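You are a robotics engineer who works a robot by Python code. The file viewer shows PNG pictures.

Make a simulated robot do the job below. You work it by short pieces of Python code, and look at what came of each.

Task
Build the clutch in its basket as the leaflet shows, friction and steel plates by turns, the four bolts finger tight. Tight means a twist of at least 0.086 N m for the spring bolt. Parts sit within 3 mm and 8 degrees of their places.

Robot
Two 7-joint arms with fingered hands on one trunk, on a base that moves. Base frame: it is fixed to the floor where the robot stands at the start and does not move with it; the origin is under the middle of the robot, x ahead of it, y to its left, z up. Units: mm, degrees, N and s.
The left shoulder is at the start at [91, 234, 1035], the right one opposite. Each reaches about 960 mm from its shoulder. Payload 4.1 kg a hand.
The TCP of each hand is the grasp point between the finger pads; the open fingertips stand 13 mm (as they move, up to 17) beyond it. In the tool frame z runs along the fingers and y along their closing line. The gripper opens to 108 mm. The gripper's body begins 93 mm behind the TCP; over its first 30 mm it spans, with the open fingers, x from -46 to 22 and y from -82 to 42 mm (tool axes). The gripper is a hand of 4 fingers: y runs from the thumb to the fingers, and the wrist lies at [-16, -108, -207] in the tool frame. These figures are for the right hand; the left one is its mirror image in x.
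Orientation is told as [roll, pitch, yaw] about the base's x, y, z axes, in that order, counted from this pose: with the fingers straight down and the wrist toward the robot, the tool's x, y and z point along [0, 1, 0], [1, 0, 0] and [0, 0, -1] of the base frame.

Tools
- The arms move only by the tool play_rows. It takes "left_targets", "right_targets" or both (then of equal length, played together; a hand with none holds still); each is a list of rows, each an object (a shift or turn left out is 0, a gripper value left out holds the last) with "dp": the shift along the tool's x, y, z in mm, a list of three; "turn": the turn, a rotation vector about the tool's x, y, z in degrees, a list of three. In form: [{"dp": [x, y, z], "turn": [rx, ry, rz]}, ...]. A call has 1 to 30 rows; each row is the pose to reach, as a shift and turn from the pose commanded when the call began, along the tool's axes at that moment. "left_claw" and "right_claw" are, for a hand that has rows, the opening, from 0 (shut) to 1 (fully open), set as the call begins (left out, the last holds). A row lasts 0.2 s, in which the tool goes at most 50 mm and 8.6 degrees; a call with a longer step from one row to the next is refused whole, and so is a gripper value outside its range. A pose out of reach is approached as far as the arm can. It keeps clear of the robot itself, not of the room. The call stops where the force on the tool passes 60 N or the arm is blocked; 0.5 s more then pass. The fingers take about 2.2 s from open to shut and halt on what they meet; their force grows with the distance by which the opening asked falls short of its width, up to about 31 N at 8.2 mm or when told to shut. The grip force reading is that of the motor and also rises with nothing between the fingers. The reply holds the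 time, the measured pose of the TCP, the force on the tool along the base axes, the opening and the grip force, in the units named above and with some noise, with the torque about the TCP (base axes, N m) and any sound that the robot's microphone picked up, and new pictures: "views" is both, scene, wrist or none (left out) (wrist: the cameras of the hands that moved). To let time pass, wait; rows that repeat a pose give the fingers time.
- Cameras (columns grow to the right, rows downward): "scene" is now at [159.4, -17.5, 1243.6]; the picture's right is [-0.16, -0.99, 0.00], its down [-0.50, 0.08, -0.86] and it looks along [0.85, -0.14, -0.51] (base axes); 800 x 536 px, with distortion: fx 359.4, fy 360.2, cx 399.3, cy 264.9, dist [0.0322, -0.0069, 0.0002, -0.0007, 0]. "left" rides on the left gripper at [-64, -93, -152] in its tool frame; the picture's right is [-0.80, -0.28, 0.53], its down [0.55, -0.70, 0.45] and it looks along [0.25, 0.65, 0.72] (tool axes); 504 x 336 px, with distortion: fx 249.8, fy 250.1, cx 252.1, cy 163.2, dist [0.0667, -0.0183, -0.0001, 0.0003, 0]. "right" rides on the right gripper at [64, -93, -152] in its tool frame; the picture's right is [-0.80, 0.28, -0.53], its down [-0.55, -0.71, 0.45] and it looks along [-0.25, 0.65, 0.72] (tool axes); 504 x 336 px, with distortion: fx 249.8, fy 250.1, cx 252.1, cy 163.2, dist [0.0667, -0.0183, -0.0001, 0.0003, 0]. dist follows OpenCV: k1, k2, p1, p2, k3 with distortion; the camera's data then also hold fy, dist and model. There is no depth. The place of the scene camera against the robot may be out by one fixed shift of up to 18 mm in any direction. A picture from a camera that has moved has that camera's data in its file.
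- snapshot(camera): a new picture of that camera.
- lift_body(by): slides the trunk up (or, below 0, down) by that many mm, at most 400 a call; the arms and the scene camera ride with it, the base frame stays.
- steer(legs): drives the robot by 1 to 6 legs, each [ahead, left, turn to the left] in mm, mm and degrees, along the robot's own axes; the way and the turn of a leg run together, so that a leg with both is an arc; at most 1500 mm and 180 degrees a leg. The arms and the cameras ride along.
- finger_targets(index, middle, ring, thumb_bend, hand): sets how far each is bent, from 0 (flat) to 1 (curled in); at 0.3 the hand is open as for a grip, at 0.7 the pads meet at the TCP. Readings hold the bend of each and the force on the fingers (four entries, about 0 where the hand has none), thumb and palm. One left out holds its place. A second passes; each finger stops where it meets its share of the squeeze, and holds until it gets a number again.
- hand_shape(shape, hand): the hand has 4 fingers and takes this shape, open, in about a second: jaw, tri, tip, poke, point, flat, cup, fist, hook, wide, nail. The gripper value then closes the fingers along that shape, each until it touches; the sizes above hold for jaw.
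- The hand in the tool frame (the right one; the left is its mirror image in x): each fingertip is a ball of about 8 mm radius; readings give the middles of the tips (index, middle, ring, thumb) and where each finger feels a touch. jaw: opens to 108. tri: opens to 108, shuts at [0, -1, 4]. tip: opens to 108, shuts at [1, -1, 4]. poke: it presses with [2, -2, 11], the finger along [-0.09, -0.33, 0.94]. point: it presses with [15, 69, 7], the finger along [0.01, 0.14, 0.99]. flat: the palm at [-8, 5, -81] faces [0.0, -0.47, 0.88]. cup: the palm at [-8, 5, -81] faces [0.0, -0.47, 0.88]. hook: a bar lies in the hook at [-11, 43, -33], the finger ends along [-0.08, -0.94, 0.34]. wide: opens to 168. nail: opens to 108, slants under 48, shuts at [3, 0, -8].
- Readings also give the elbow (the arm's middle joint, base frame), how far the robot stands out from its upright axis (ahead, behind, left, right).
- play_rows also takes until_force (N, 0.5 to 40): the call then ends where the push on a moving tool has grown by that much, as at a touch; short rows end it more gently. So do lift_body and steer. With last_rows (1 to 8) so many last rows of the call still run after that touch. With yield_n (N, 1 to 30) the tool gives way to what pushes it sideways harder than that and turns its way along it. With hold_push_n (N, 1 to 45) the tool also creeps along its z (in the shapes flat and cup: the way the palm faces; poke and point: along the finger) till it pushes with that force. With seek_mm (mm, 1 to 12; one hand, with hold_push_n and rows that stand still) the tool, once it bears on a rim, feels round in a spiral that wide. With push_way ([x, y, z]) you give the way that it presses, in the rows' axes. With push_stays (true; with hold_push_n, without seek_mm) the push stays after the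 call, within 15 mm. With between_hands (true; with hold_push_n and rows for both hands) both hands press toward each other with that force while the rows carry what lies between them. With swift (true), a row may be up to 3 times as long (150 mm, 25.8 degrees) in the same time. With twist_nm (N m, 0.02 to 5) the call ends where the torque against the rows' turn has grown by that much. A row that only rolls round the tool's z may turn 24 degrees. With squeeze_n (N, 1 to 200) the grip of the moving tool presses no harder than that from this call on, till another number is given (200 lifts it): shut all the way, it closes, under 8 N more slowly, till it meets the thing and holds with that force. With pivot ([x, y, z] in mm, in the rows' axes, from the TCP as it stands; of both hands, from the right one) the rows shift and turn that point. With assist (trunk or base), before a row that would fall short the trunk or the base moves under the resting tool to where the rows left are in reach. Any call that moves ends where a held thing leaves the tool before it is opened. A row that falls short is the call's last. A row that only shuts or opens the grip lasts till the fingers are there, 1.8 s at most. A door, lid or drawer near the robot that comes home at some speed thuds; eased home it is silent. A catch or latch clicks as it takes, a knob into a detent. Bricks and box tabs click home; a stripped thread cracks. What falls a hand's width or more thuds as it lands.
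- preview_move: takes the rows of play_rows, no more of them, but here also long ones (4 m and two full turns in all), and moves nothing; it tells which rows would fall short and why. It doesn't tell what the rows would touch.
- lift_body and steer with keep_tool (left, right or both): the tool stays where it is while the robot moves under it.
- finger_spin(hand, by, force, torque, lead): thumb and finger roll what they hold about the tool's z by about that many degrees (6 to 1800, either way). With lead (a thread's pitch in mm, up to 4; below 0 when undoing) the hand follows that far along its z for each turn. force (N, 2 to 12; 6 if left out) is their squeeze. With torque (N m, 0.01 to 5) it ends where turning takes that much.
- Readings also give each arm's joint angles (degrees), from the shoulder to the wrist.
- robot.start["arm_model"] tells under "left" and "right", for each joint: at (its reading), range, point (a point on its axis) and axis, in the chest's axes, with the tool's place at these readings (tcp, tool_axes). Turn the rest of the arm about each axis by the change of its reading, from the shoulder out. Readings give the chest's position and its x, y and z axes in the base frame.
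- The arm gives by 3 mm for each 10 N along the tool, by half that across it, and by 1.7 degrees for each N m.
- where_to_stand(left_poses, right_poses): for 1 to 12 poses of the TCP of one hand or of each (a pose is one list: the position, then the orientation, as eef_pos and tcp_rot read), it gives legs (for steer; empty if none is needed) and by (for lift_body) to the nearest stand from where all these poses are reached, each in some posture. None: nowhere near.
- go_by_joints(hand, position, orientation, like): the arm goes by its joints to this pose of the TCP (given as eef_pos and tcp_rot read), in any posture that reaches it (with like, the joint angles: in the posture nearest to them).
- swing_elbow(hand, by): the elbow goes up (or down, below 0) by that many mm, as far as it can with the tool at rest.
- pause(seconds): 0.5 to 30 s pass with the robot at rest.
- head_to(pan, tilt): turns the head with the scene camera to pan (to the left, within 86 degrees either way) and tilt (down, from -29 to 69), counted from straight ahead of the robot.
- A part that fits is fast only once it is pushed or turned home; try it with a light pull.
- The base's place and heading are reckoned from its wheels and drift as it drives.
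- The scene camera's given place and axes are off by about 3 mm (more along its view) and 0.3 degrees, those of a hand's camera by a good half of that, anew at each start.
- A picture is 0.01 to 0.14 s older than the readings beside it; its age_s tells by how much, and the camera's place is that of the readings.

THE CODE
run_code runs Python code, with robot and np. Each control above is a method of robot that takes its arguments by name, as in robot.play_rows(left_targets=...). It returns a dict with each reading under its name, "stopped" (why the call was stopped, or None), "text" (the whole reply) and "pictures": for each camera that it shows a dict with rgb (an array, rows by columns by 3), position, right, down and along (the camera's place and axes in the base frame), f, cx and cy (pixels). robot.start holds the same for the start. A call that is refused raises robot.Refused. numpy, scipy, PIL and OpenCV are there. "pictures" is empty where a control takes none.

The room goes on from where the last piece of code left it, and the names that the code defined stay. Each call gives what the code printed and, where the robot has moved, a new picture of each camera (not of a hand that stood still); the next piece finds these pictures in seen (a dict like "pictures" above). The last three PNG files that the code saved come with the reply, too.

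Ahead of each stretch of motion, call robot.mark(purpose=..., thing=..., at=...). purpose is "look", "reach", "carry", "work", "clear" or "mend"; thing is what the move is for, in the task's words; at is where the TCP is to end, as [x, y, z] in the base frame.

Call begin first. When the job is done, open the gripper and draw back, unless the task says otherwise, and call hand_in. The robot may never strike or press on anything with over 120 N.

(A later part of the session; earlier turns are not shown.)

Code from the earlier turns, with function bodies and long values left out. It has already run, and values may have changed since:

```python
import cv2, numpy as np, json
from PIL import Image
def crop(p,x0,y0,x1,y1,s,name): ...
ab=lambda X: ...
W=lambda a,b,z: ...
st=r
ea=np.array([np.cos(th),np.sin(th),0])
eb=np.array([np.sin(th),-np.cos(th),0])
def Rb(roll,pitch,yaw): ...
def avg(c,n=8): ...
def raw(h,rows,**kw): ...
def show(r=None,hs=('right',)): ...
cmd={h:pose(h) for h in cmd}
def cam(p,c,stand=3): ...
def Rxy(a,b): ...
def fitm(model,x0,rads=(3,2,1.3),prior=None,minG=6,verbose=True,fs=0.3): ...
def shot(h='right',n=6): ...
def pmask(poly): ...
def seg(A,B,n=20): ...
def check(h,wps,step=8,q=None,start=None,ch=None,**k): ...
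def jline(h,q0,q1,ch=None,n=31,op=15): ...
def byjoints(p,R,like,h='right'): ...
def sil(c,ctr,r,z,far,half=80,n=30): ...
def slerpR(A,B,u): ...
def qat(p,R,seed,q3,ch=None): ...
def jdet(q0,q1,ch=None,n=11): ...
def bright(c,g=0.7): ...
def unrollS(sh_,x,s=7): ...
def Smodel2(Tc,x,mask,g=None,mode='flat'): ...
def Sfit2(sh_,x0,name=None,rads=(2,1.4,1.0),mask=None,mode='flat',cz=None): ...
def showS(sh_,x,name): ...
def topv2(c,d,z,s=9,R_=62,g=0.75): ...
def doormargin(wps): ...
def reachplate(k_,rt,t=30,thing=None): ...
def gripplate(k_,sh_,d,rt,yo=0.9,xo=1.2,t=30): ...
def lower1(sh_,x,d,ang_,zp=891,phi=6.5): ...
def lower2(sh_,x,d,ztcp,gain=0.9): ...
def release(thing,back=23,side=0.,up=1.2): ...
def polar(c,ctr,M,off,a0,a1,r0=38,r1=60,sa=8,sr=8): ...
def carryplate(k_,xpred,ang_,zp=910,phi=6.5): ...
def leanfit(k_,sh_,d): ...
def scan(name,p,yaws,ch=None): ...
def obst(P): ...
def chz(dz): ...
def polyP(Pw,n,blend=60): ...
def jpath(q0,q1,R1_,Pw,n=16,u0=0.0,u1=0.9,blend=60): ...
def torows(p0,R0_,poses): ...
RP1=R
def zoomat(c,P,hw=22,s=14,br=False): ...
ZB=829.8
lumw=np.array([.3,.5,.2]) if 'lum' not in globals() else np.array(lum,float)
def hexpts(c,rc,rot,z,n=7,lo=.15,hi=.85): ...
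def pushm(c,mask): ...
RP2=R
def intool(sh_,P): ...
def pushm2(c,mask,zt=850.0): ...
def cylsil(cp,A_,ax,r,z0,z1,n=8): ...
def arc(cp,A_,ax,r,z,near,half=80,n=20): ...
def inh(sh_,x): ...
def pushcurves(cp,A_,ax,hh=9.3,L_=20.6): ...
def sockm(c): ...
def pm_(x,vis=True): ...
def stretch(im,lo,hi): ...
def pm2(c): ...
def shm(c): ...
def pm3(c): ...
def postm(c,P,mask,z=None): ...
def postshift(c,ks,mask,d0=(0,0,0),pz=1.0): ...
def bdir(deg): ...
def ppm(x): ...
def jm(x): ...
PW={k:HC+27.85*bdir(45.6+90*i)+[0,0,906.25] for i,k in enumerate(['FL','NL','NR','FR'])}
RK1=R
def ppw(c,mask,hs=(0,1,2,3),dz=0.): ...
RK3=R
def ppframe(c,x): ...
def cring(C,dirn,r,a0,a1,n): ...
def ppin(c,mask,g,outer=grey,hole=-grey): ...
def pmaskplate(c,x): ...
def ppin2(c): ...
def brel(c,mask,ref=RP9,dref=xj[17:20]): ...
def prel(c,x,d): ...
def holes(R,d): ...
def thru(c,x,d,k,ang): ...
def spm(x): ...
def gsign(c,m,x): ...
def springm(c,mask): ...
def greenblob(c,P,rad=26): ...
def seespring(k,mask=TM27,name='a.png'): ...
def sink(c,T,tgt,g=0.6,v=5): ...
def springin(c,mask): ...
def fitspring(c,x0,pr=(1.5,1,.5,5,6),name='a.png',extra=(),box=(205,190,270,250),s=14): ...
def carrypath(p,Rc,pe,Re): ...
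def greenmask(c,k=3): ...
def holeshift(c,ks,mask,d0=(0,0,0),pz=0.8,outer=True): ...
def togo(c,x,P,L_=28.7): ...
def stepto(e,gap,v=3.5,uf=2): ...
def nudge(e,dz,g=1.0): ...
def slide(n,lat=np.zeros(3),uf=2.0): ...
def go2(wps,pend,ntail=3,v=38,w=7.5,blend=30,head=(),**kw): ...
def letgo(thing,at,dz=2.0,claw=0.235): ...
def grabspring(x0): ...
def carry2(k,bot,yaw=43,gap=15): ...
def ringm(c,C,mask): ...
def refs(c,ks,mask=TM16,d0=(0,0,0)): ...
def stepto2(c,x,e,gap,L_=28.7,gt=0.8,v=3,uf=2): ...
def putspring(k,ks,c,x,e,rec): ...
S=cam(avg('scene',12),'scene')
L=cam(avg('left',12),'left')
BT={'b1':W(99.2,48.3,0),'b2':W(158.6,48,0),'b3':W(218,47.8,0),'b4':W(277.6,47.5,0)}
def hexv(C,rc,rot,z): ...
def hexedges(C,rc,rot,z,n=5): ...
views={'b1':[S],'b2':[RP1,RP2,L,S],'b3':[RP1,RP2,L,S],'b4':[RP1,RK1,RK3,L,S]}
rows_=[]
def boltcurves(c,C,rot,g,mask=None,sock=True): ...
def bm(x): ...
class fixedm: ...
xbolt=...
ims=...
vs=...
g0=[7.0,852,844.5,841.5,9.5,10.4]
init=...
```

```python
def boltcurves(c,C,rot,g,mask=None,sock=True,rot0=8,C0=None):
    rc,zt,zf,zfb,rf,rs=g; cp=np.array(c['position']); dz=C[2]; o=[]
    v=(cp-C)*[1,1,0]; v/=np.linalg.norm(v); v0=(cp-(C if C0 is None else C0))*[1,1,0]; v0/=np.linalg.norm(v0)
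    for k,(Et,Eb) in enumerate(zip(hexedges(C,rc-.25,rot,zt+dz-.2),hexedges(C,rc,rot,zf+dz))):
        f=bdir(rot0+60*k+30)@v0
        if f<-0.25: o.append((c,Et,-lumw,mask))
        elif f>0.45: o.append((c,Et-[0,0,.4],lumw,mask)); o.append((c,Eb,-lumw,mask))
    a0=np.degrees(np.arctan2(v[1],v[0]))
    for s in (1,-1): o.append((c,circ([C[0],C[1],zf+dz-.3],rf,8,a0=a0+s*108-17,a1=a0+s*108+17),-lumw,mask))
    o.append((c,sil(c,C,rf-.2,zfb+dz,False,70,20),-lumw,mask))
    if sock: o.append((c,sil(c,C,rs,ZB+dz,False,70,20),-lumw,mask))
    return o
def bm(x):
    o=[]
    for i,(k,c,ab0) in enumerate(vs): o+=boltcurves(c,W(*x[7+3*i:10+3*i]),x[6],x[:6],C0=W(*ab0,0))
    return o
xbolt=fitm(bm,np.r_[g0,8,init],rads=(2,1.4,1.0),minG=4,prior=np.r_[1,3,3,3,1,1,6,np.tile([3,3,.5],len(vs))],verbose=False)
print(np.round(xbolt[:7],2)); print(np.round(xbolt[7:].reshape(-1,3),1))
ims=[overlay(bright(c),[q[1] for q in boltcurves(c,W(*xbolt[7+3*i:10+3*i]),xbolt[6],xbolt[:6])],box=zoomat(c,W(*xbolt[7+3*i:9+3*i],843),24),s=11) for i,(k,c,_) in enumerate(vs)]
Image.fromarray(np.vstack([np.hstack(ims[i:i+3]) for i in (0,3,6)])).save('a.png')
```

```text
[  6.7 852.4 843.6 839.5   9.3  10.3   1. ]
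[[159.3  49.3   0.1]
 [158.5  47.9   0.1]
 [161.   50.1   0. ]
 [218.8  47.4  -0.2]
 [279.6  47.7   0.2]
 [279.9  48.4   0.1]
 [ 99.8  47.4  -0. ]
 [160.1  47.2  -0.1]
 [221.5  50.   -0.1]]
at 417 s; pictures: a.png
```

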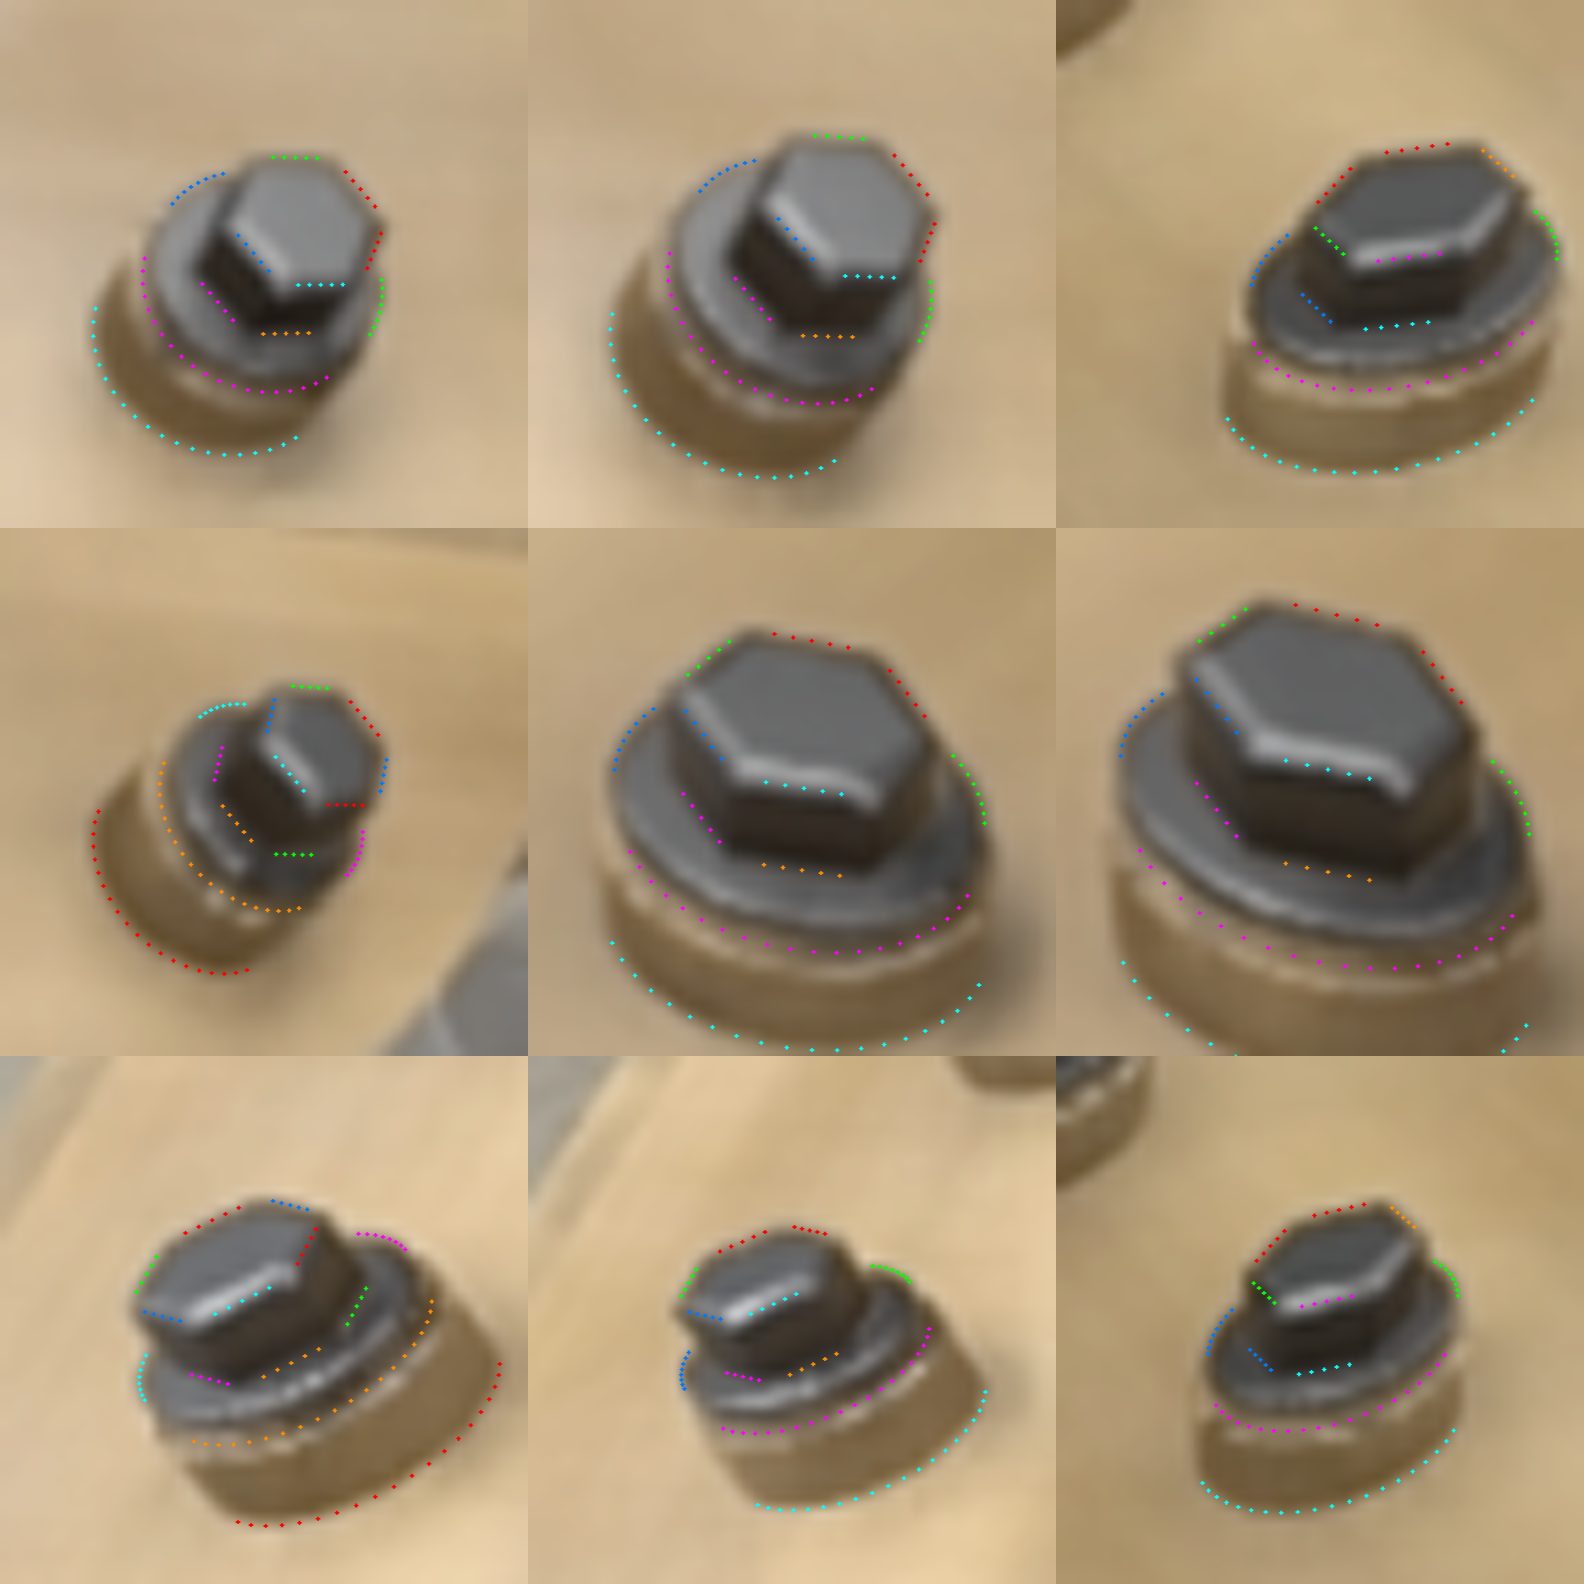

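```python
GB=np.array(xbolt[:6]); BROT=1.0
BT={'b1':W(99.6,48.2,852.4),'b2':W(159.5,48.2,852.4),'b3':W(219.6,48.1,852.4),'b4':W(279.7,48,852.4)}
XB=np.array([0.3,0.0,0]); RgB=Rb(0,0,31)
q0=np.array(st['right_joint angles'])
for via,yw in (((255,300,955),22),((235,270,945),25),((225,330,960),22)):
    q1=qat(W(*via),Rb(0,0,yw),[100,85,-65,113,-95,85,-120],-68); print(via,q1); jline('right',q0,q1,op=22)
pre=BT['b4']+[0,0,21]-RgB@XB
pv_,Rv_=W(235,270,945),Rb(0,0,25); q1=qat(pv_,Rv_,[100,85,-65,113,-95,85,-120],-68)
wps=[(W(262,110,935),RgB),(pre+[0,0,28]+6*eb,RgB),(pre+[0,0,10],RgB)]
check('right',wps+[(pre-[0,0,20],RgB)],step=6,q=q1,start=(pv_,Rv_));
```

```text
(255, 300, 955) [ 102.7   90.8  -68.8  115.8  -89.6   84.  -124.3]
dev 111 sink 0 {'leaf': 10, 'rack': 74, 'door': 54, 'post': 81, 'bench': 94} mid [ 493.4  311.3 1025.3]
(235, 270, 945) [ 103.2   86.8  -68.8  118.   -90.2   83.5 -120.8]
dev 119 sink 0 {'leaf': -9, 'rack': 69, 'door': 58, 'post': 81, 'bench': 94} mid [ 484.5  285.7 1020.4]
(225, 330, 960) [ 103.6   96.5  -67.2  120.9  -86.3   85.  -124.5]
dev 116 sink 0 {'leaf': 24, 'rack': 79, 'door': 46, 'post': 81, 'bench': 94} mid [ 478.   324.2 1038.3]
0 [237.  258.3 944.3] [ 103.3   84.9  -69.   117.1  -90.8   83.4 -120.3] 0 el [ 156.   647.1 1099.6] {}
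6 [248.9 187.9 939.9] [ 104.    73.8  -70.5  110.1  -94.    82.8 -119. ] 0 el [ 189.3  581.  1103.7] {}
12 [261.2 117.8 933.5] [ 104.4   63.6  -71.9  101.4  -96.7   81.4 -119.9] 0 el [ 209.4  514.9 1102.7] {}
18 [277.7  59.  898.7] [ 102.6   54.9  -74.2   94.1 -101.    78.4 -119.2] 0 el [ 222.1  458.8 1086.6] {}
22 [279.9  48.3 853.4] [  99.6   52.9  -76.    95.1 -104.8   75.6 -116.2] 0 el [ 229.3  448.2 1066.5] {}
worst {'leaf': 61, 'rack': 119, 'door': 64, 'post': 362, 'bench': 59} err 0.0 dq 1.9 end q [  99.6   52.9  -76.    95.1 -104.8   75.6 -116.2] el [ 229.3  448.2 1066.5]
at 417 s; pictures: none, as the robot has not moved
```

```python
for via,yw in (((250,385,960),15),((270,400,960),5),((240,370,950),10)):
    q1=qat(W(*via),Rb(0,0,yw),[100,100,-65,118,-90,85,-125],-68); print(via,q1); jline('right',q0,q1,op=22)
pv_,Rv_=W(250,385,960),Rb(0,0,15); q1=qat(pv_,Rv_,[100,100,-65,118,-90,85,-125],-68)
wps=[(W(258,120,940),RgB),(pre+[0,0,28]+6*eb,RgB),(pre+[0,0,10],RgB)]
check('right',wps+[(pre-[0,0,20],RgB)],step=8,q=q1,start=(pv_,Rv_)); jdet(q0,q1)
```

```text
(250, 385, 960) [  99.3  103.6  -65.3  119.   -87.3   85.7 -127.4]
dev 98 sink 0 {'leaf': 72, 'rack': 79, 'door': 37, 'post': 81, 'bench': 94} mid [ 490.5  370.6 1034.7]
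(270, 400, 960) [  99.7  102.4  -66.2  116.8  -91.2   90.5 -120.4]
dev 86 sink 0 {'leaf': 87, 'rack': 79, 'door': 37, 'post': 81, 'bench': 94} mid [ 495.4  383.4 1025.9]
(240, 370, 950) [ 100.4  100.2  -65.4  121.7  -89.8   89.6 -117.5]
dev 99 sink 0 {'leaf': 59, 'rack': 69, 'door': 47, 'post': 81, 'bench': 94} mid [ 481.3  355.8 1025.7]
0 [250.4 373.3 959.1] [  99.5  101.7  -65.3  118.8  -87.7   85.8 -126.5] 0 el [  84.9  732.6 1082.8] {'door': 48}
8 [253.2 279.3 952. ] [ 100.9   86.8  -66.   115.3  -91.4   86.2 -120.8] 0 el [ 150.9  658.9 1093. ] {}
16 [256.  185.3 944.9] [ 102.2   72.7  -67.5  108.3  -95.    85.1 -119.4] 0 el [ 194.5  575.2 1097.4] {}
24 [266.3  95.  925.3] [ 102.2   59.8  -69.7   98.6  -99.1   82.3 -120.2] 0 el [ 218.1  492.  1090.5] {}
32 [279.9  48.3 853.4] [  97.8   52.5  -73.3   95.1 -106.    77.3 -116.7] 0 el [ 232.2  447.9 1057.2] {}
worst {'leaf': 53, 'rack': 125, 'door': 48, 'post': 360, 'bench': 59} err 0.0 dq 1.9 end q [  97.8   52.5  -73.3   95.1 -106.    77.3 -116.7] el [ 232.2  447.9 1057.2]
0.0 [577.6 421.9 955.3] wrist [ 502.6  506.7 1160.3] el [ 205.1  597.3 1043.4] hand 58 arm 60 17 20
0.1 [564.2 427.8 966.4] wrist [ 479.   492.4 1174.8] el [ 195.4  613.3 1051.1] hand 62 arm 50 17 20
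0.2 [555.  427.  983.4] wrist [ 451.6  479.1 1187. ] el [ 184.8  629.  1057.9] hand 69 arm 46 17 20
0.3 [ 543.5  416.  1003.7] wrist [ 420.8  467.  1196.6] el [ 173.5  644.4 1063.9] hand 77 arm 47 16 20
0.4 [ 523.2  395.6 1022.5] wrist [ 387.1  456.2 1203.2] el [ 161.3  659.5 1069.1] hand 86 arm 44 15 20
0.5 [ 490.5  370.6 1034.7] wrist [ 350.8  447.1 1206.4] el [ 148.5  674.1 1073.4] hand 83 arm 40 15 20
0.6 [ 445.4  348.4 1036.2] wrist [ 312.6  439.6 1206.1] el [ 135.   688.4 1076.8] hand 101 arm 39 15 20
0.7 [ 392.2  336.1 1026. ] wrist [ 272.8  433.9 1202.1] el [ 120.8  702.2 1079.3] hand 108 arm 37 14 20
0.8 [ 337.6  338.4 1006.4] wrist [ 232.1  430.1 1194.2] el [ 106.2  715.6 1080.9] hand 113 arm 37 14 20
0.9 [288.6 355.9 982.4] wrist [ 190.9  428.4 1182.5] el [  91.   728.3 1081.5] hand 118 arm 40 14 20
1.0 [250. 385. 960.] wrist [ 149.7  428.7 1167. ] el [  75.3  740.5 1081.2] hand 123 arm 45 14 20
at 417 s; pictures: none, as the robot has not moved
```

```python
robot.mark(purpose='reach',thing='spring bolt',at=[float(v) for v in BT['b4']+[0,0,3]])
byjoints(pv_,Rv_,q1); assert not st['stopped']; print(st['right_joint angles'])
go2(wps,pre,right_claw=0.205); show()
TM22=pmask([(225,243),(230,233),(239,229),(253,229),(262,220),(275,190),(330,150),(504,150),(504,336),(300,290),(240,270),(225,254)])
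def seebolt(k,mask=TM22,name='a.png',pz=.7):
    c=shot(n=10); a_,b_,_=ab(BT[k]); best_=None; C0=W(a_,b_,0)
    m=lambda x:boltcurves(c,W(*x[:3]),x[3],GB,mask,rot0=BROT,C0=C0)
    for da in (-2.5,0,2.5):
        for db in (-2.5,0,2.5):
            x=fitm(m,[a_+da,b_+db,0,BROT],rads=(2.5,1.6,1.1),minG=4,prior=[9,9,pz,2],verbose=False)
            n=sum(int(edges(c,q[1],tang(q[1]),.7,6,q[2],q[3])[2].sum()) for q in m(x))
            if best_ is None or n>best_[0]: best_=(n,x)
    x=fitm(m,np.r_[best_[1][:2],0,BROT],rads=(1.8,1.3,1.0),minG=4,prior=[9,9,pz,3]); T=W(x[0],x[1],GB[1]+x[2])
    overlay(bright(c),[q[1] for q in m(x)],box=(200,190,275,260),s=12,name=name)
    print('tp',ab(c['tp']),'cmd',ab(cmd['right'][0]),'top in tool',intool(c,T)); return c,T
R,T=seebolt('b4')
```

```text
[93.8, 103.5, -58.1, 119.0, -86.8, 87.1, -127.3]
t 426.5 stopped None base [296.1, -261.2, 52.0] chest z 923.1
  right [752.1, 201.6, 873.5] [-0.1, 0.0, 55.1] ab [280.1  48.4 873.5] F [0.1, 0.0, -0.5] Fm None M [-0.03, -0.04, 0.02] w 21.9 0.2 ff [0.0, 0.0, 0.1, 0.1, 0.0, 0.1]
    tips [[-0.7, 19.7, 4.3], [-9.5, -4.2, -50.4], [-26.7, -6.7, -59.8], [-1.2, -19.4, 2.5]] touch None q [97.5, 52.5, -69.1, 94.8, -105.8, 81.0, -118.3] el [ 232.6  450.2 1058.6]
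  ["right joints allow a turn about the tool's z of: [140.0, -40.0]"]
fit [279.95, 48.53, 0.01, 0.75] sd [0.37, 0.12, 0.63, 2.59] n [5, 5, 5, 4, 5, 5, 0, 8, 19, 20] med 0.1
tp [280.   48.2 873.7] cmd [279.9  48.3 873.4] top in tool [-0.1 -0.3 21.4]
at 427 s; pictures: scene, right, a.png
```

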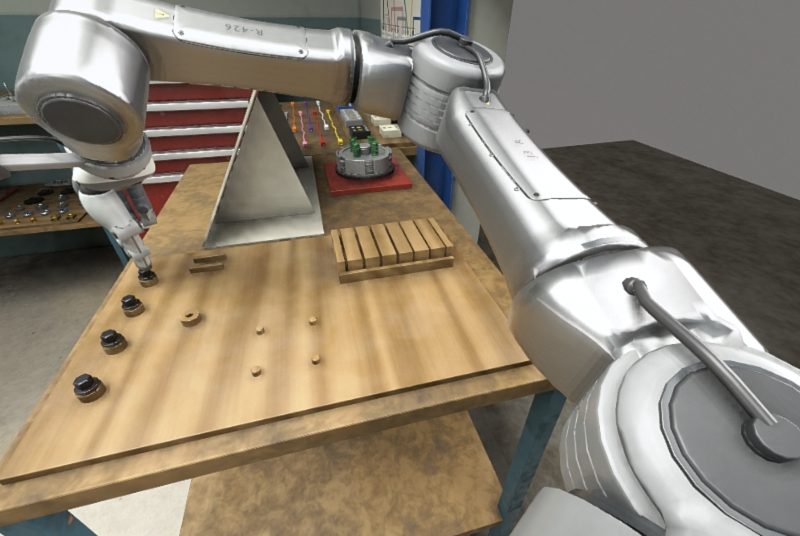

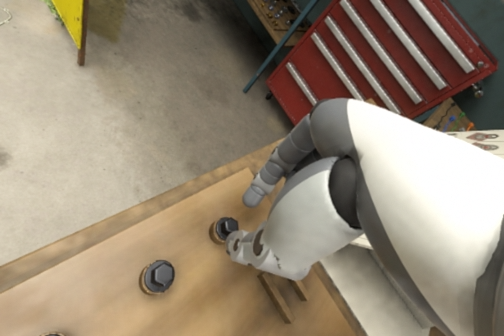

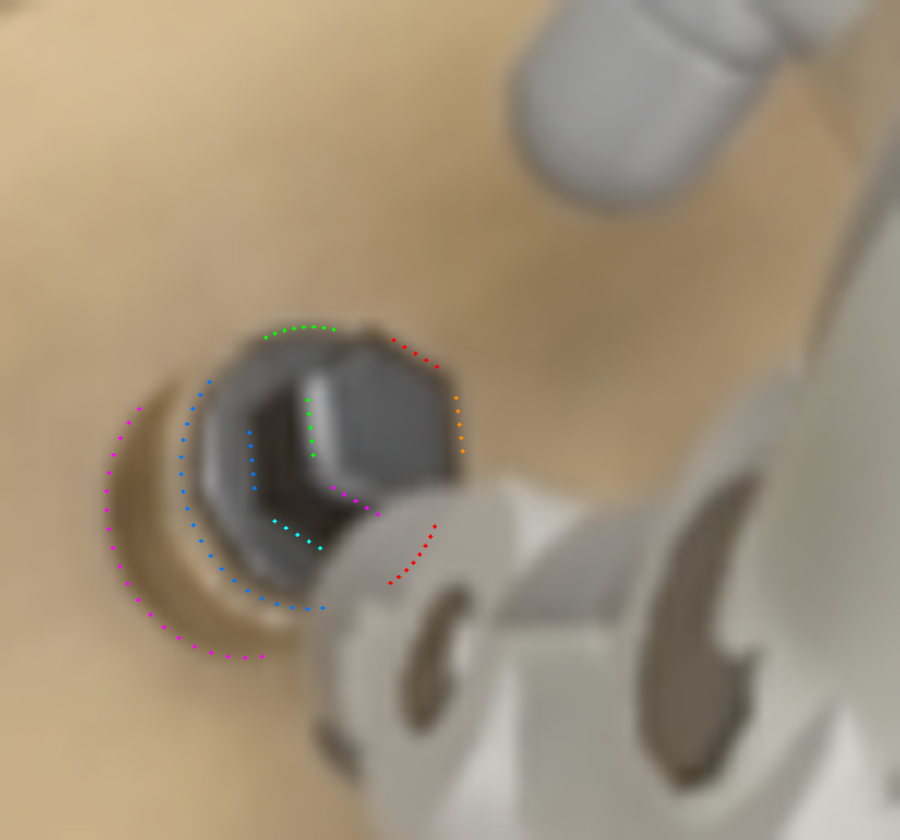

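```python
sink(R,T,[0.4,0.0,2.5],g=0.7); R,T=seebolt('b4'); RB1=R
```

```text
None [0.0, 0.0, 0.0, 0.0, 0.0, 0.0]
fit [280.35, 48.59, 0.07, 0.87] sd [0.42, 0.11, 0.61, 2.6] n [5, 5, 5, 5, 5, 5, 4, 8, 15, 16] med 0.2
tp [280.2  48.9 854.7] cmd [280.   48.9 854.6] top in tool [0.2 0.3 2.2]
at 428 s; pictures: scene, right, a.png
```

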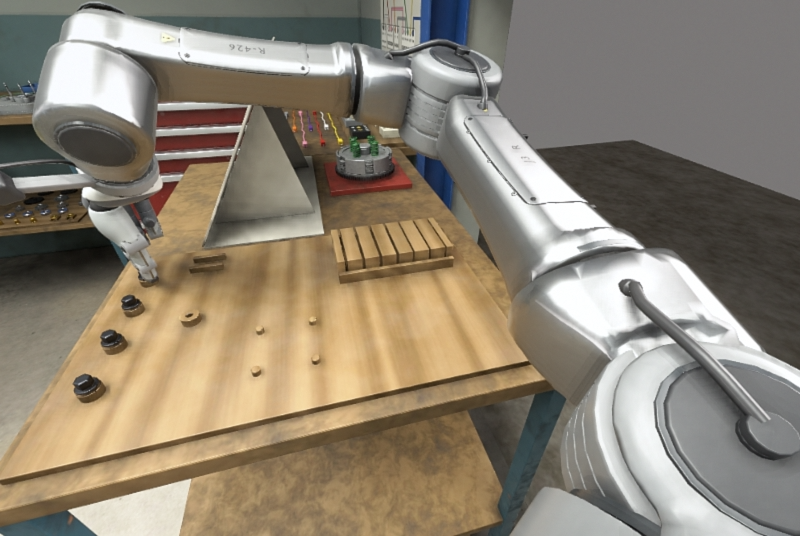

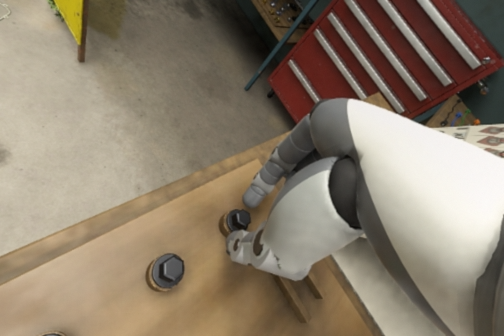

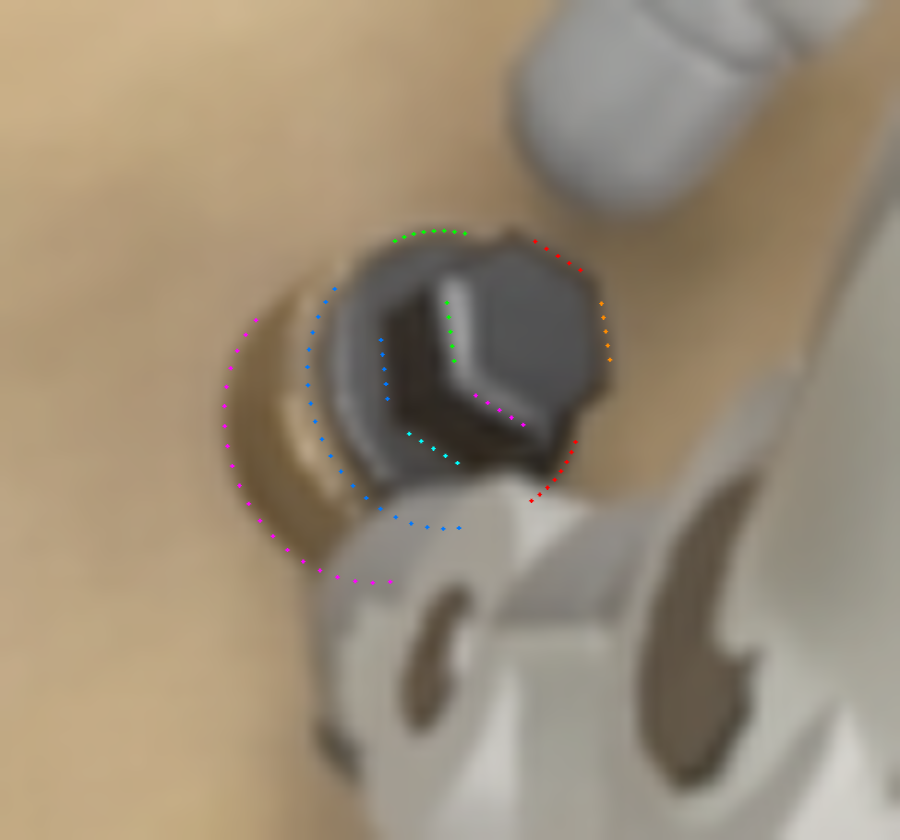

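```python
raw('right',[{'dp':[0,0,0]}],right_claw=0.0,squeeze_n=6); show()
R=shot(n=12); RB2=R
Image.fromarray(crop(bright(R),210,195,270,250,16)).save('a.png')
```

```text
t 428.8 stopped None base [296.1, -261.2, 52.0] chest z 923.1
  right [752.3, 200.5, 855.3] [-0.1, 0.1, 55.1] ab [279.9  49.5 855.3] F [-0.6, -0.9, 0.1] Fm [-0.24, -0.19, 0.16] M [0.01, -0.01, -0.04] w 8.3 6.1 ff [4.8, 0.0, 0.1, 0.1, 4.6, 0.0]
    tips [[0.8, 12.2, 3.6], [-8.1, -3.4, -52.7], [-26.8, -7.5, -62.2], [0.7, -12.1, 3.0]] touch [[0.4, 5.9, 3.7], None, None, [0.4, -5.7, 2.9]] q [96.1, 52.4, -69.8, 96.0, -107.3, 80.0, -117.0] el [ 235.3  448.8 1048.9]
  ["right joints allow a turn about the tool's z of: [150.0, -40.0]"]
at 429 s; pictures: scene, right, a.png
```

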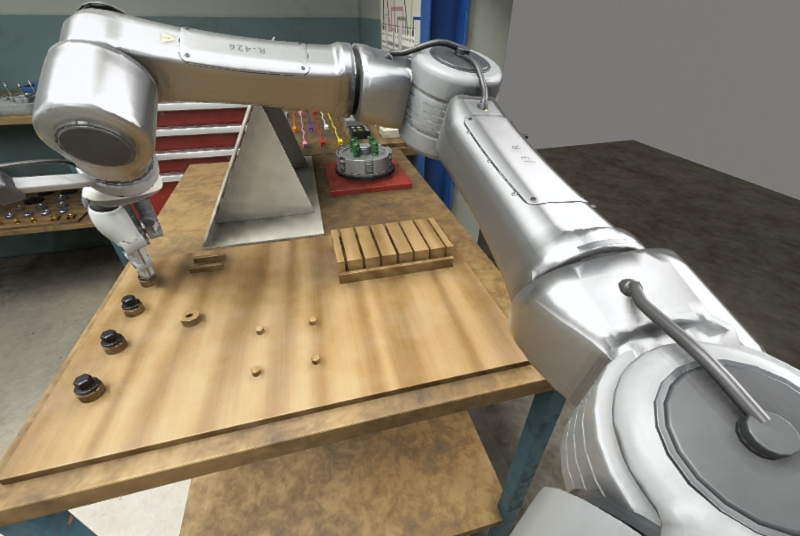

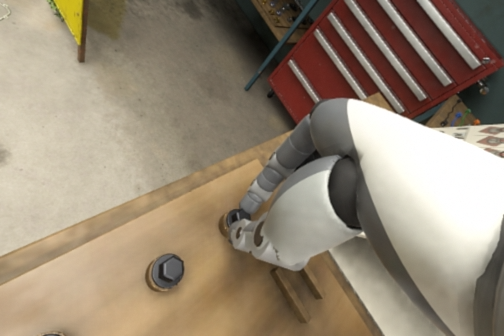

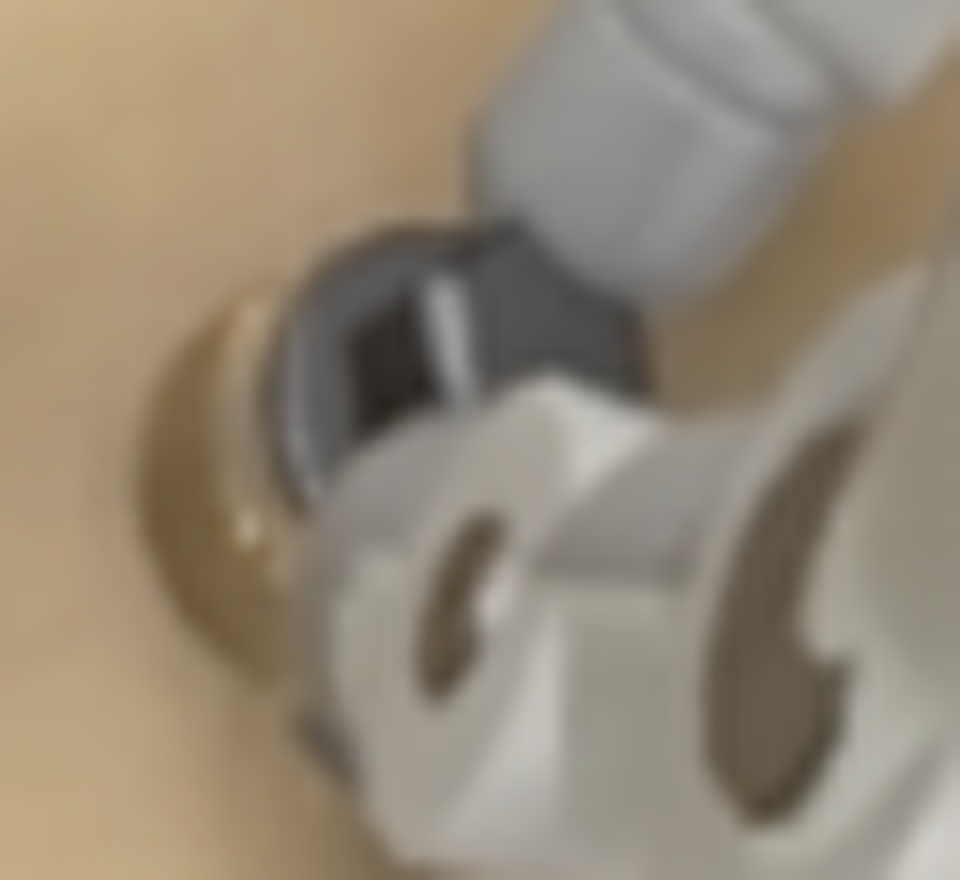

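```python
import inspect
robot.mark(purpose='carry',thing='spring bolt',at=[float(v) for v in PW['NR']+[0,0,20]])
p,Rc=cmd['right']
raw('right',[{'dp':[0,0,-z]} for z in (1.5,4,8,13,20,29,39)]); show()
RB3=shot(n=10); SB3=cam(avg('scene',10),'scene')
a=crop(bright(RB2),200,190,275,260,9); b=crop(bright(RB3),200,190,275,260,9)
Image.fromarray(np.hstack([a,b])).save('a.png')
crop(SB3,*zoomat(SB3,RB3['tp']-[0,0,10],hw=28),16,name='b.png');
```

```text
t 430.7 stopped None base [296.1, -261.2, 52.0] chest z 923.1
  right [754.4, 202.2, 894.8] [-0.1, 0.0, 55.1] ab [282.5  48.8 894.8] F [0.2, -0.2, -0.5] Fm None M [0.01, 0.02, 0.02] w 7.2 6.1 ff [5.9, 0.0, 0.0, 0.1, 5.8, 0.1]
    tips [[1.5, 11.1, 3.8], [-9.2, -3.0, -62.4], [-27.2, -5.2, -69.5], [0.7, -12.1, 3.0]] touch [[0.7, 5.9, 3.6], None, None, [1.6, -6.0, 4.2]] q [98.9, 52.7, -68.4, 93.3, -104.4, 82.2, -119.9] el [ 229.9  448.6 1063.7]
  ["right joints allow a turn about the tool's z of: [130.0, -40.0]"]
at 431 s; pictures: scene, right, a.png, b.png
```

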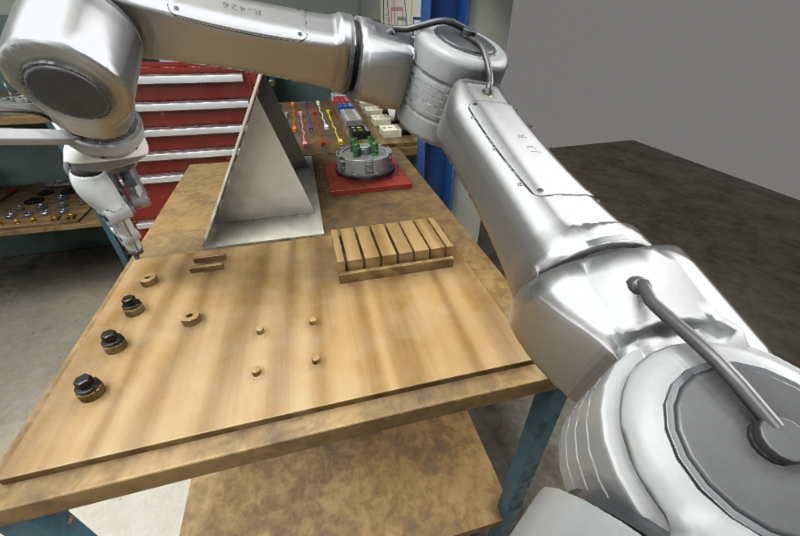

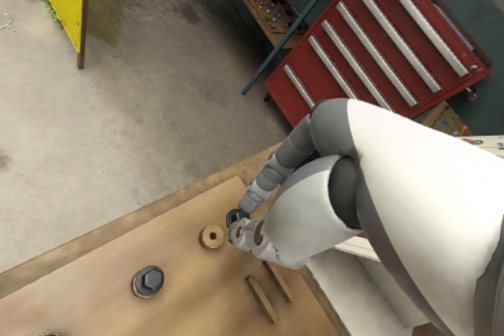

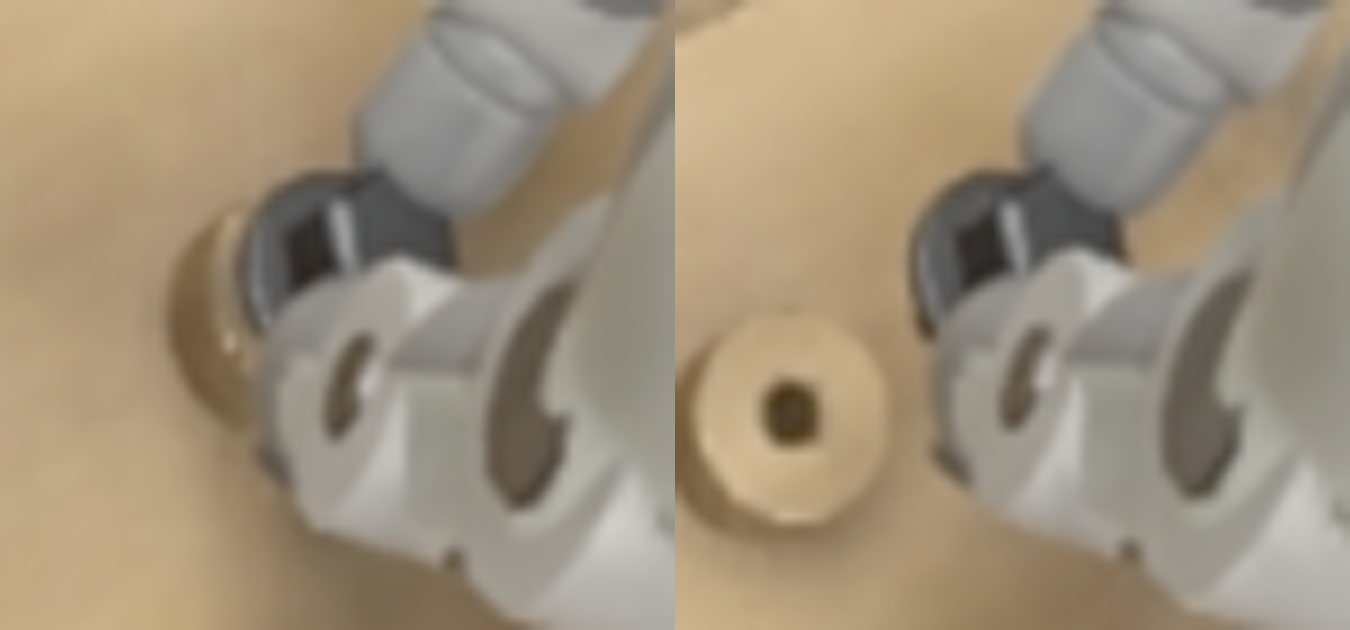

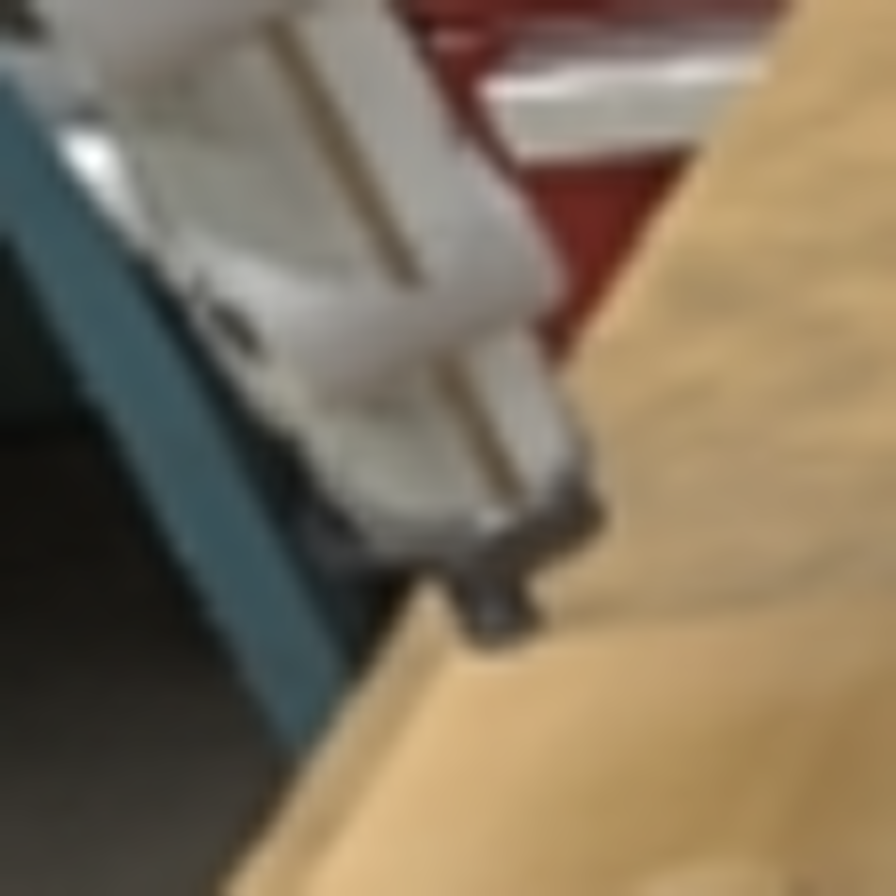

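```python
def bframe(c,x):
    R=c['tR']@Rxy(x[3],x[4])@Rot.from_euler('z',x[5],degrees=True).as_matrix(); return c['tp']+c['tR']@np.array(x[:3]),R
def bpts(c,x,P):
    A_,R=bframe(c,x); return A_+np.array(P)@R.T
def hv(k,r,z): return np.array([r*np.cos(np.radians(60*k)),r*np.sin(np.radians(60*k)),z])
def bring(r,z,a0,a1,n): 
    t=np.radians(np.linspace(a0,a1,n)); return np.c_[r*np.cos(t),r*np.sin(t),z+0*t]
def wire(c,x):
    o=[]
    for k in range(6):
        o+= [bpts(c,x,seg(hv(k,6.6,0),hv(k+1,6.6,0),6)),bpts(c,x,seg(hv(k,6.7,8.8),hv(k+1,6.7,8.8),6))]
    return [np.concatenate(o[0::2]),np.concatenate(o[1::2]),bpts(c,x,bring(9.3,8.8,0,360,60)),bpts(c,x,bring(9.3,12.9,0,360,60)),bpts(c,x,bring(2.8,22.6,0,360,16))]
xb0=np.r_[intool(RB2,BT['b4']) if 'b4' in BT else 0,0,0,0]
print(xb0)
xb0=np.array([.3,.1,2.2,0,0,0])
a=overlay(bright(RB2),wire(RB2,xb0),box=(218,200,258,245),s=18); b=overlay(bright(RB3),wire(RB3,xb0+[.7,-.3,0,0,0,0]),box=(218,200,258,245),s=18)
Image.fromarray(np.hstack([a,b])).save('a.png')
a=crop(stretch(RB2,(218,200,258,245)) if False else bright(RB2),218,200,258,245,18); b=crop(bright(RB3),218,200,258,245,18)
Image.fromarray(np.hstack([a,b])).save('b.png')
```

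```text
[ 1.2 -0.1  2.4  0.   0.   0. ]
at 431 s; pictures: a.png, b.png
```

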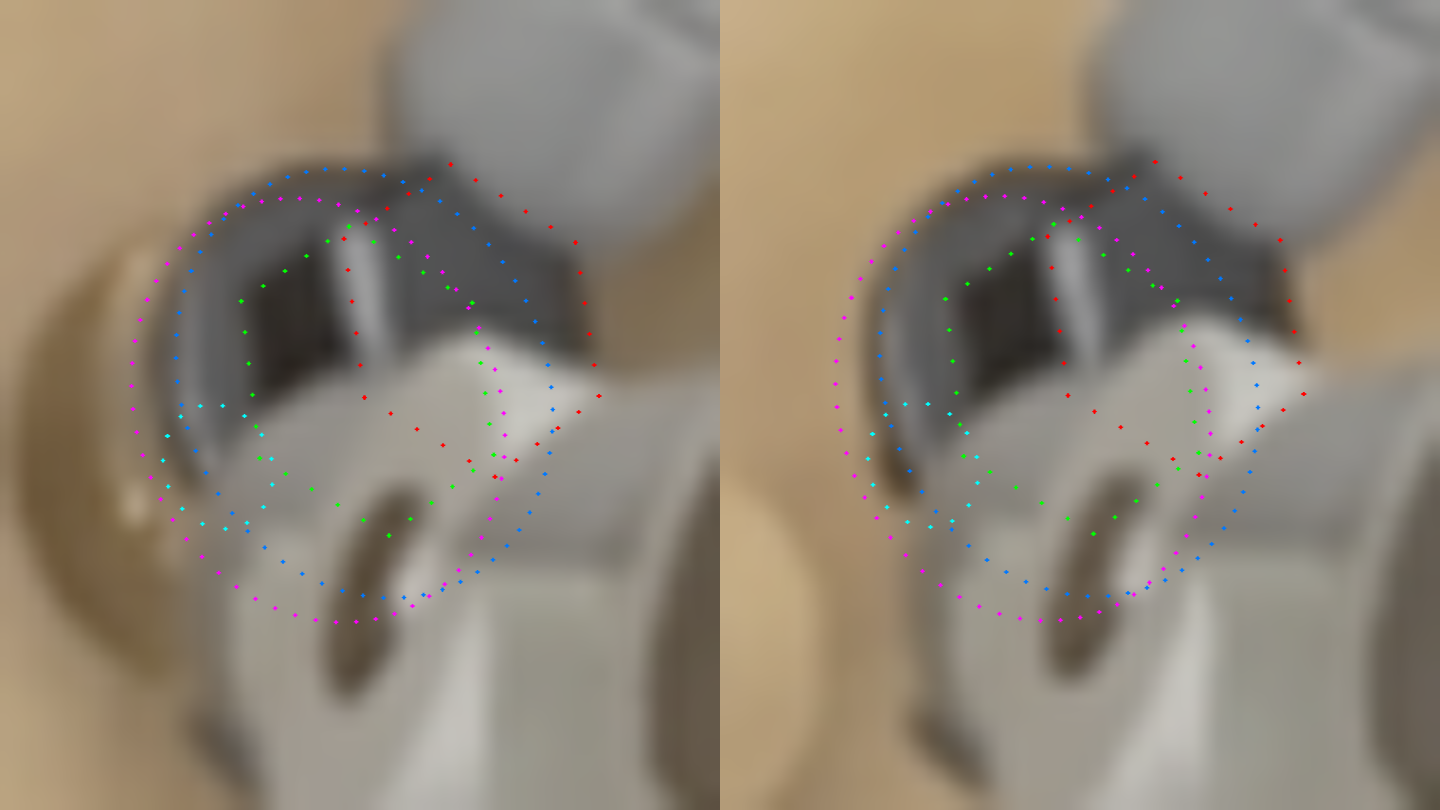

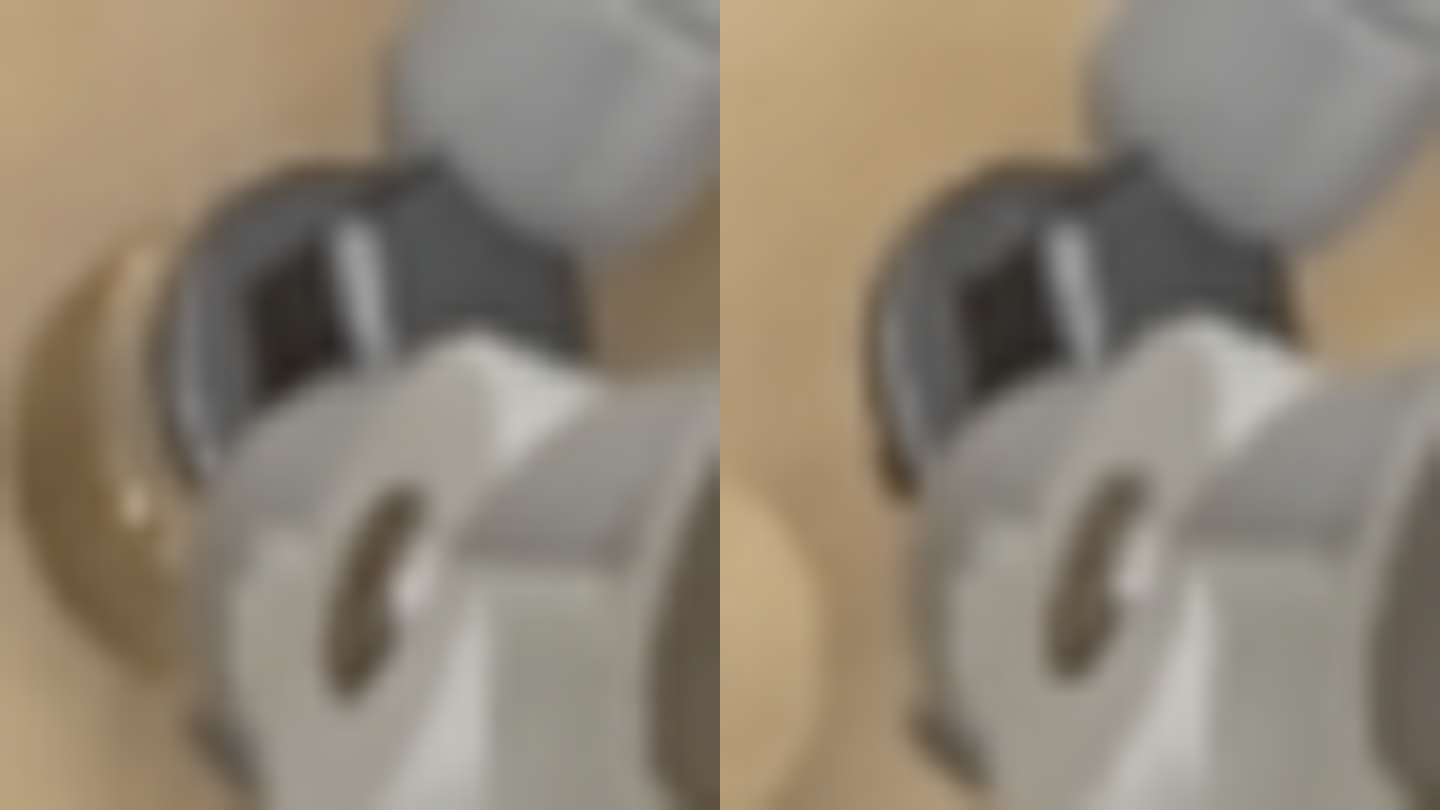

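```python
xb=np.array([1.0,-.2,2.3,0,0,0]); LB=22.6
RpB=Rb(0,0,-2)
def abovepost(k,x,gap,R=RpB): return PW[k]+[0,0,gap]-R@(np.array(x[:3])+[0,0,LB])
pe=abovepost('NR',xb,13); print(ab(pe))
p,Rc=cmd['right']; wps=[(p+[0,0,22]+3*eb,Rc)]+carrypath(p,Rc,pe+[0,0,6],RpB)
m_=doormargin(wps)
if m_.get('leaf',99)>=15 and m_.get('door',99)>=15:
    go2(wps,pe,ntail=3); show()
    RB4=shot(n=10); dd,m=refs(RB4,['FL','NL','FR'],mask=TM22)
    overlay(bright(RB4),wire(RB4,xb)[2:]+[circ(PW[k]+dd,3.0,24) for k in PW],box=(160,170,290,290),s=8,name='a.png')
```

```text
[587.4 422.5 944.1]
worst {'leaf': 7, 'rack': 140, 'door': 42, 'post': 103, 'bench': 97} err 0.0 dq 3.3 end q [  92.3   74.5  -67.9   49.4 -102.7   77.3 -155.1] el [ 203.   593.3 1056.1]
at 431 s; pictures: none, as the robot has not moved
```

```python
check('right',wps,step=3)
p,Rc=cmd['right']
def carryB(p,Rc,pe,Re):
    a_,b_,z_=ab(p); _,be,ze=ab(pe)
    return [(W(a_-2 if a_>250 else a_+22,b_+0.5*(385-b_),955),slerpR(Rc,Re,.3)),(W(310,392,972),slerpR(Rc,Re,.55)),(W(480,be*0.5+203,ze+22),slerpR(Rc,Re,.87)),(pe-5*ea+[0,0,16],Re),(pe,Re)]
wps=[(p+[0,0,22]+3*eb,Rc)]+carryB(p,Rc,pe+[0,0,6],RpB); doormargin(wps)
```

```text
0 [280.   50.5 905.3] [  99.6   53.   -67.9   92.6 -103.3   82.8 -120.8] 0 el [ 228.3  449.3 1070.6] {}
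3 [283.7  79.8 923.5] [ 100.2   57.1  -66.9   94.6 -101.5   84.3 -121.4] 0 el [ 224.5  475.4 1078.5] {}
6 [288.2 113.5 932.9] [ 100.    61.7  -66.1   97.3 -100.1   85.3 -121.6] 0 el [ 219.6  506.1 1081.8] {}
9 [292.7 147.2 942.4] [  99.7   66.3  -65.4   99.6  -98.7   86.2 -122.3] 0 el [ 212.3  536.3 1084.4] {'leaf': 39}
12 [297.2 181.  951.9] [  99.5   71.   -64.6  101.4  -97.2   86.9 -123.4] 0 el [ 202.7  565.8 1086.2] {'leaf': 20}
15 [302.1 215.  960.1] [  99.    75.6  -63.9  102.7  -95.8   87.4 -124.9] 0 el [ 191.   594.8 1086.7] {'leaf': 8}
18 [308.3 249.5 964.5] [  98.2   80.3  -63.3  103.8  -94.6   87.3 -126.8] 0 el [ 177.2  623.5 1085.1] {'leaf': 10}
21 [315.  284.  967.1] [  97.1   85.1  -62.9  104.6  -93.5   86.9 -129.1] 0 el [ 161.4  650.8 1082.7] {'leaf': 28}
24 [321.6 318.6 969.7] [  96.    89.7  -62.6  104.8  -92.3   86.3 -131.7] 0 el [ 143.6  676.1 1080.2] {}
27 [328.3 353.2 972.4] [  94.9   94.2  -62.5  104.5  -91.2   85.5 -134.7] 0 el [ 124.5  698.9 1077.9] {}
30 [343.5 384.1 974.7] [  93.8   97.2  -62.8  102.3  -90.9   84.7 -137.8] 0 el [ 110.8  713.4 1075.8] {'door': 42}
33 [376.6 395.  975.3] [  93.2   95.7  -63.7   96.7  -92.8   84.3 -139.7] 0 el [ 118.8  706.6 1074. ] {'door': 43}
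36 [411.5 400.8 975.6] [  93.    93.   -64.6   90.4  -94.9   84.1 -141.3] 0 el [ 131.6  694.1 1072.5] {'door': 45}
39 [446.3 406.6 975.9] [  93.    90.1  -65.4   83.5  -97.    83.8 -143. ] 0 el [ 145.   679.5 1071. ] {'door': 46}
42 [481.2 411.9 975.6] [  93.2   86.8  -66.2   76.   -99.    83.2 -145.2] 0 el [ 159.   662.4 1069.5] {'door': 49}
45 [516.3 415.9 974. ] [  93.3   83.1  -66.9   67.8 -100.5   82.1 -148.2] 0 el [ 173.4  642.1 1067.7] {}
48 [551.4 419.4 972. ] [  93.7   78.8  -67.4   58.4 -101.9   80.8 -151.9] 0 el [ 188.2  617.6 1065.9] {}
51 [584.3 422.5 961.5] [  93.4   74.5  -67.9   49.1 -102.9   78.5 -155.5] 0 el [ 201.9  592.3 1061.1] {}
52 [587.4 422.5 950.1] [  92.3   74.5  -67.9   49.4 -102.7   77.3 -155.1] 0 el [ 203.   593.3 1056.1] {}
worst {'leaf': 7, 'rack': 140, 'door': 42, 'post': 103, 'bench': 97} err 0.0 dq 3.3 end q [  92.3   74.5  -67.9   49.4 -102.7   77.3 -155.1] el [ 203.   593.3 1056.1]
worst {'leaf': 31, 'rack': 136, 'door': 41, 'post': 103, 'bench': 97} err 0.0 dq 3.4 end q [  92.4   74.5  -68.2   49.4 -102.6   77.3 -155.1] el [ 202.9  593.3 1056.5]
at 431 s; pictures: none, as the robot has not moved
```

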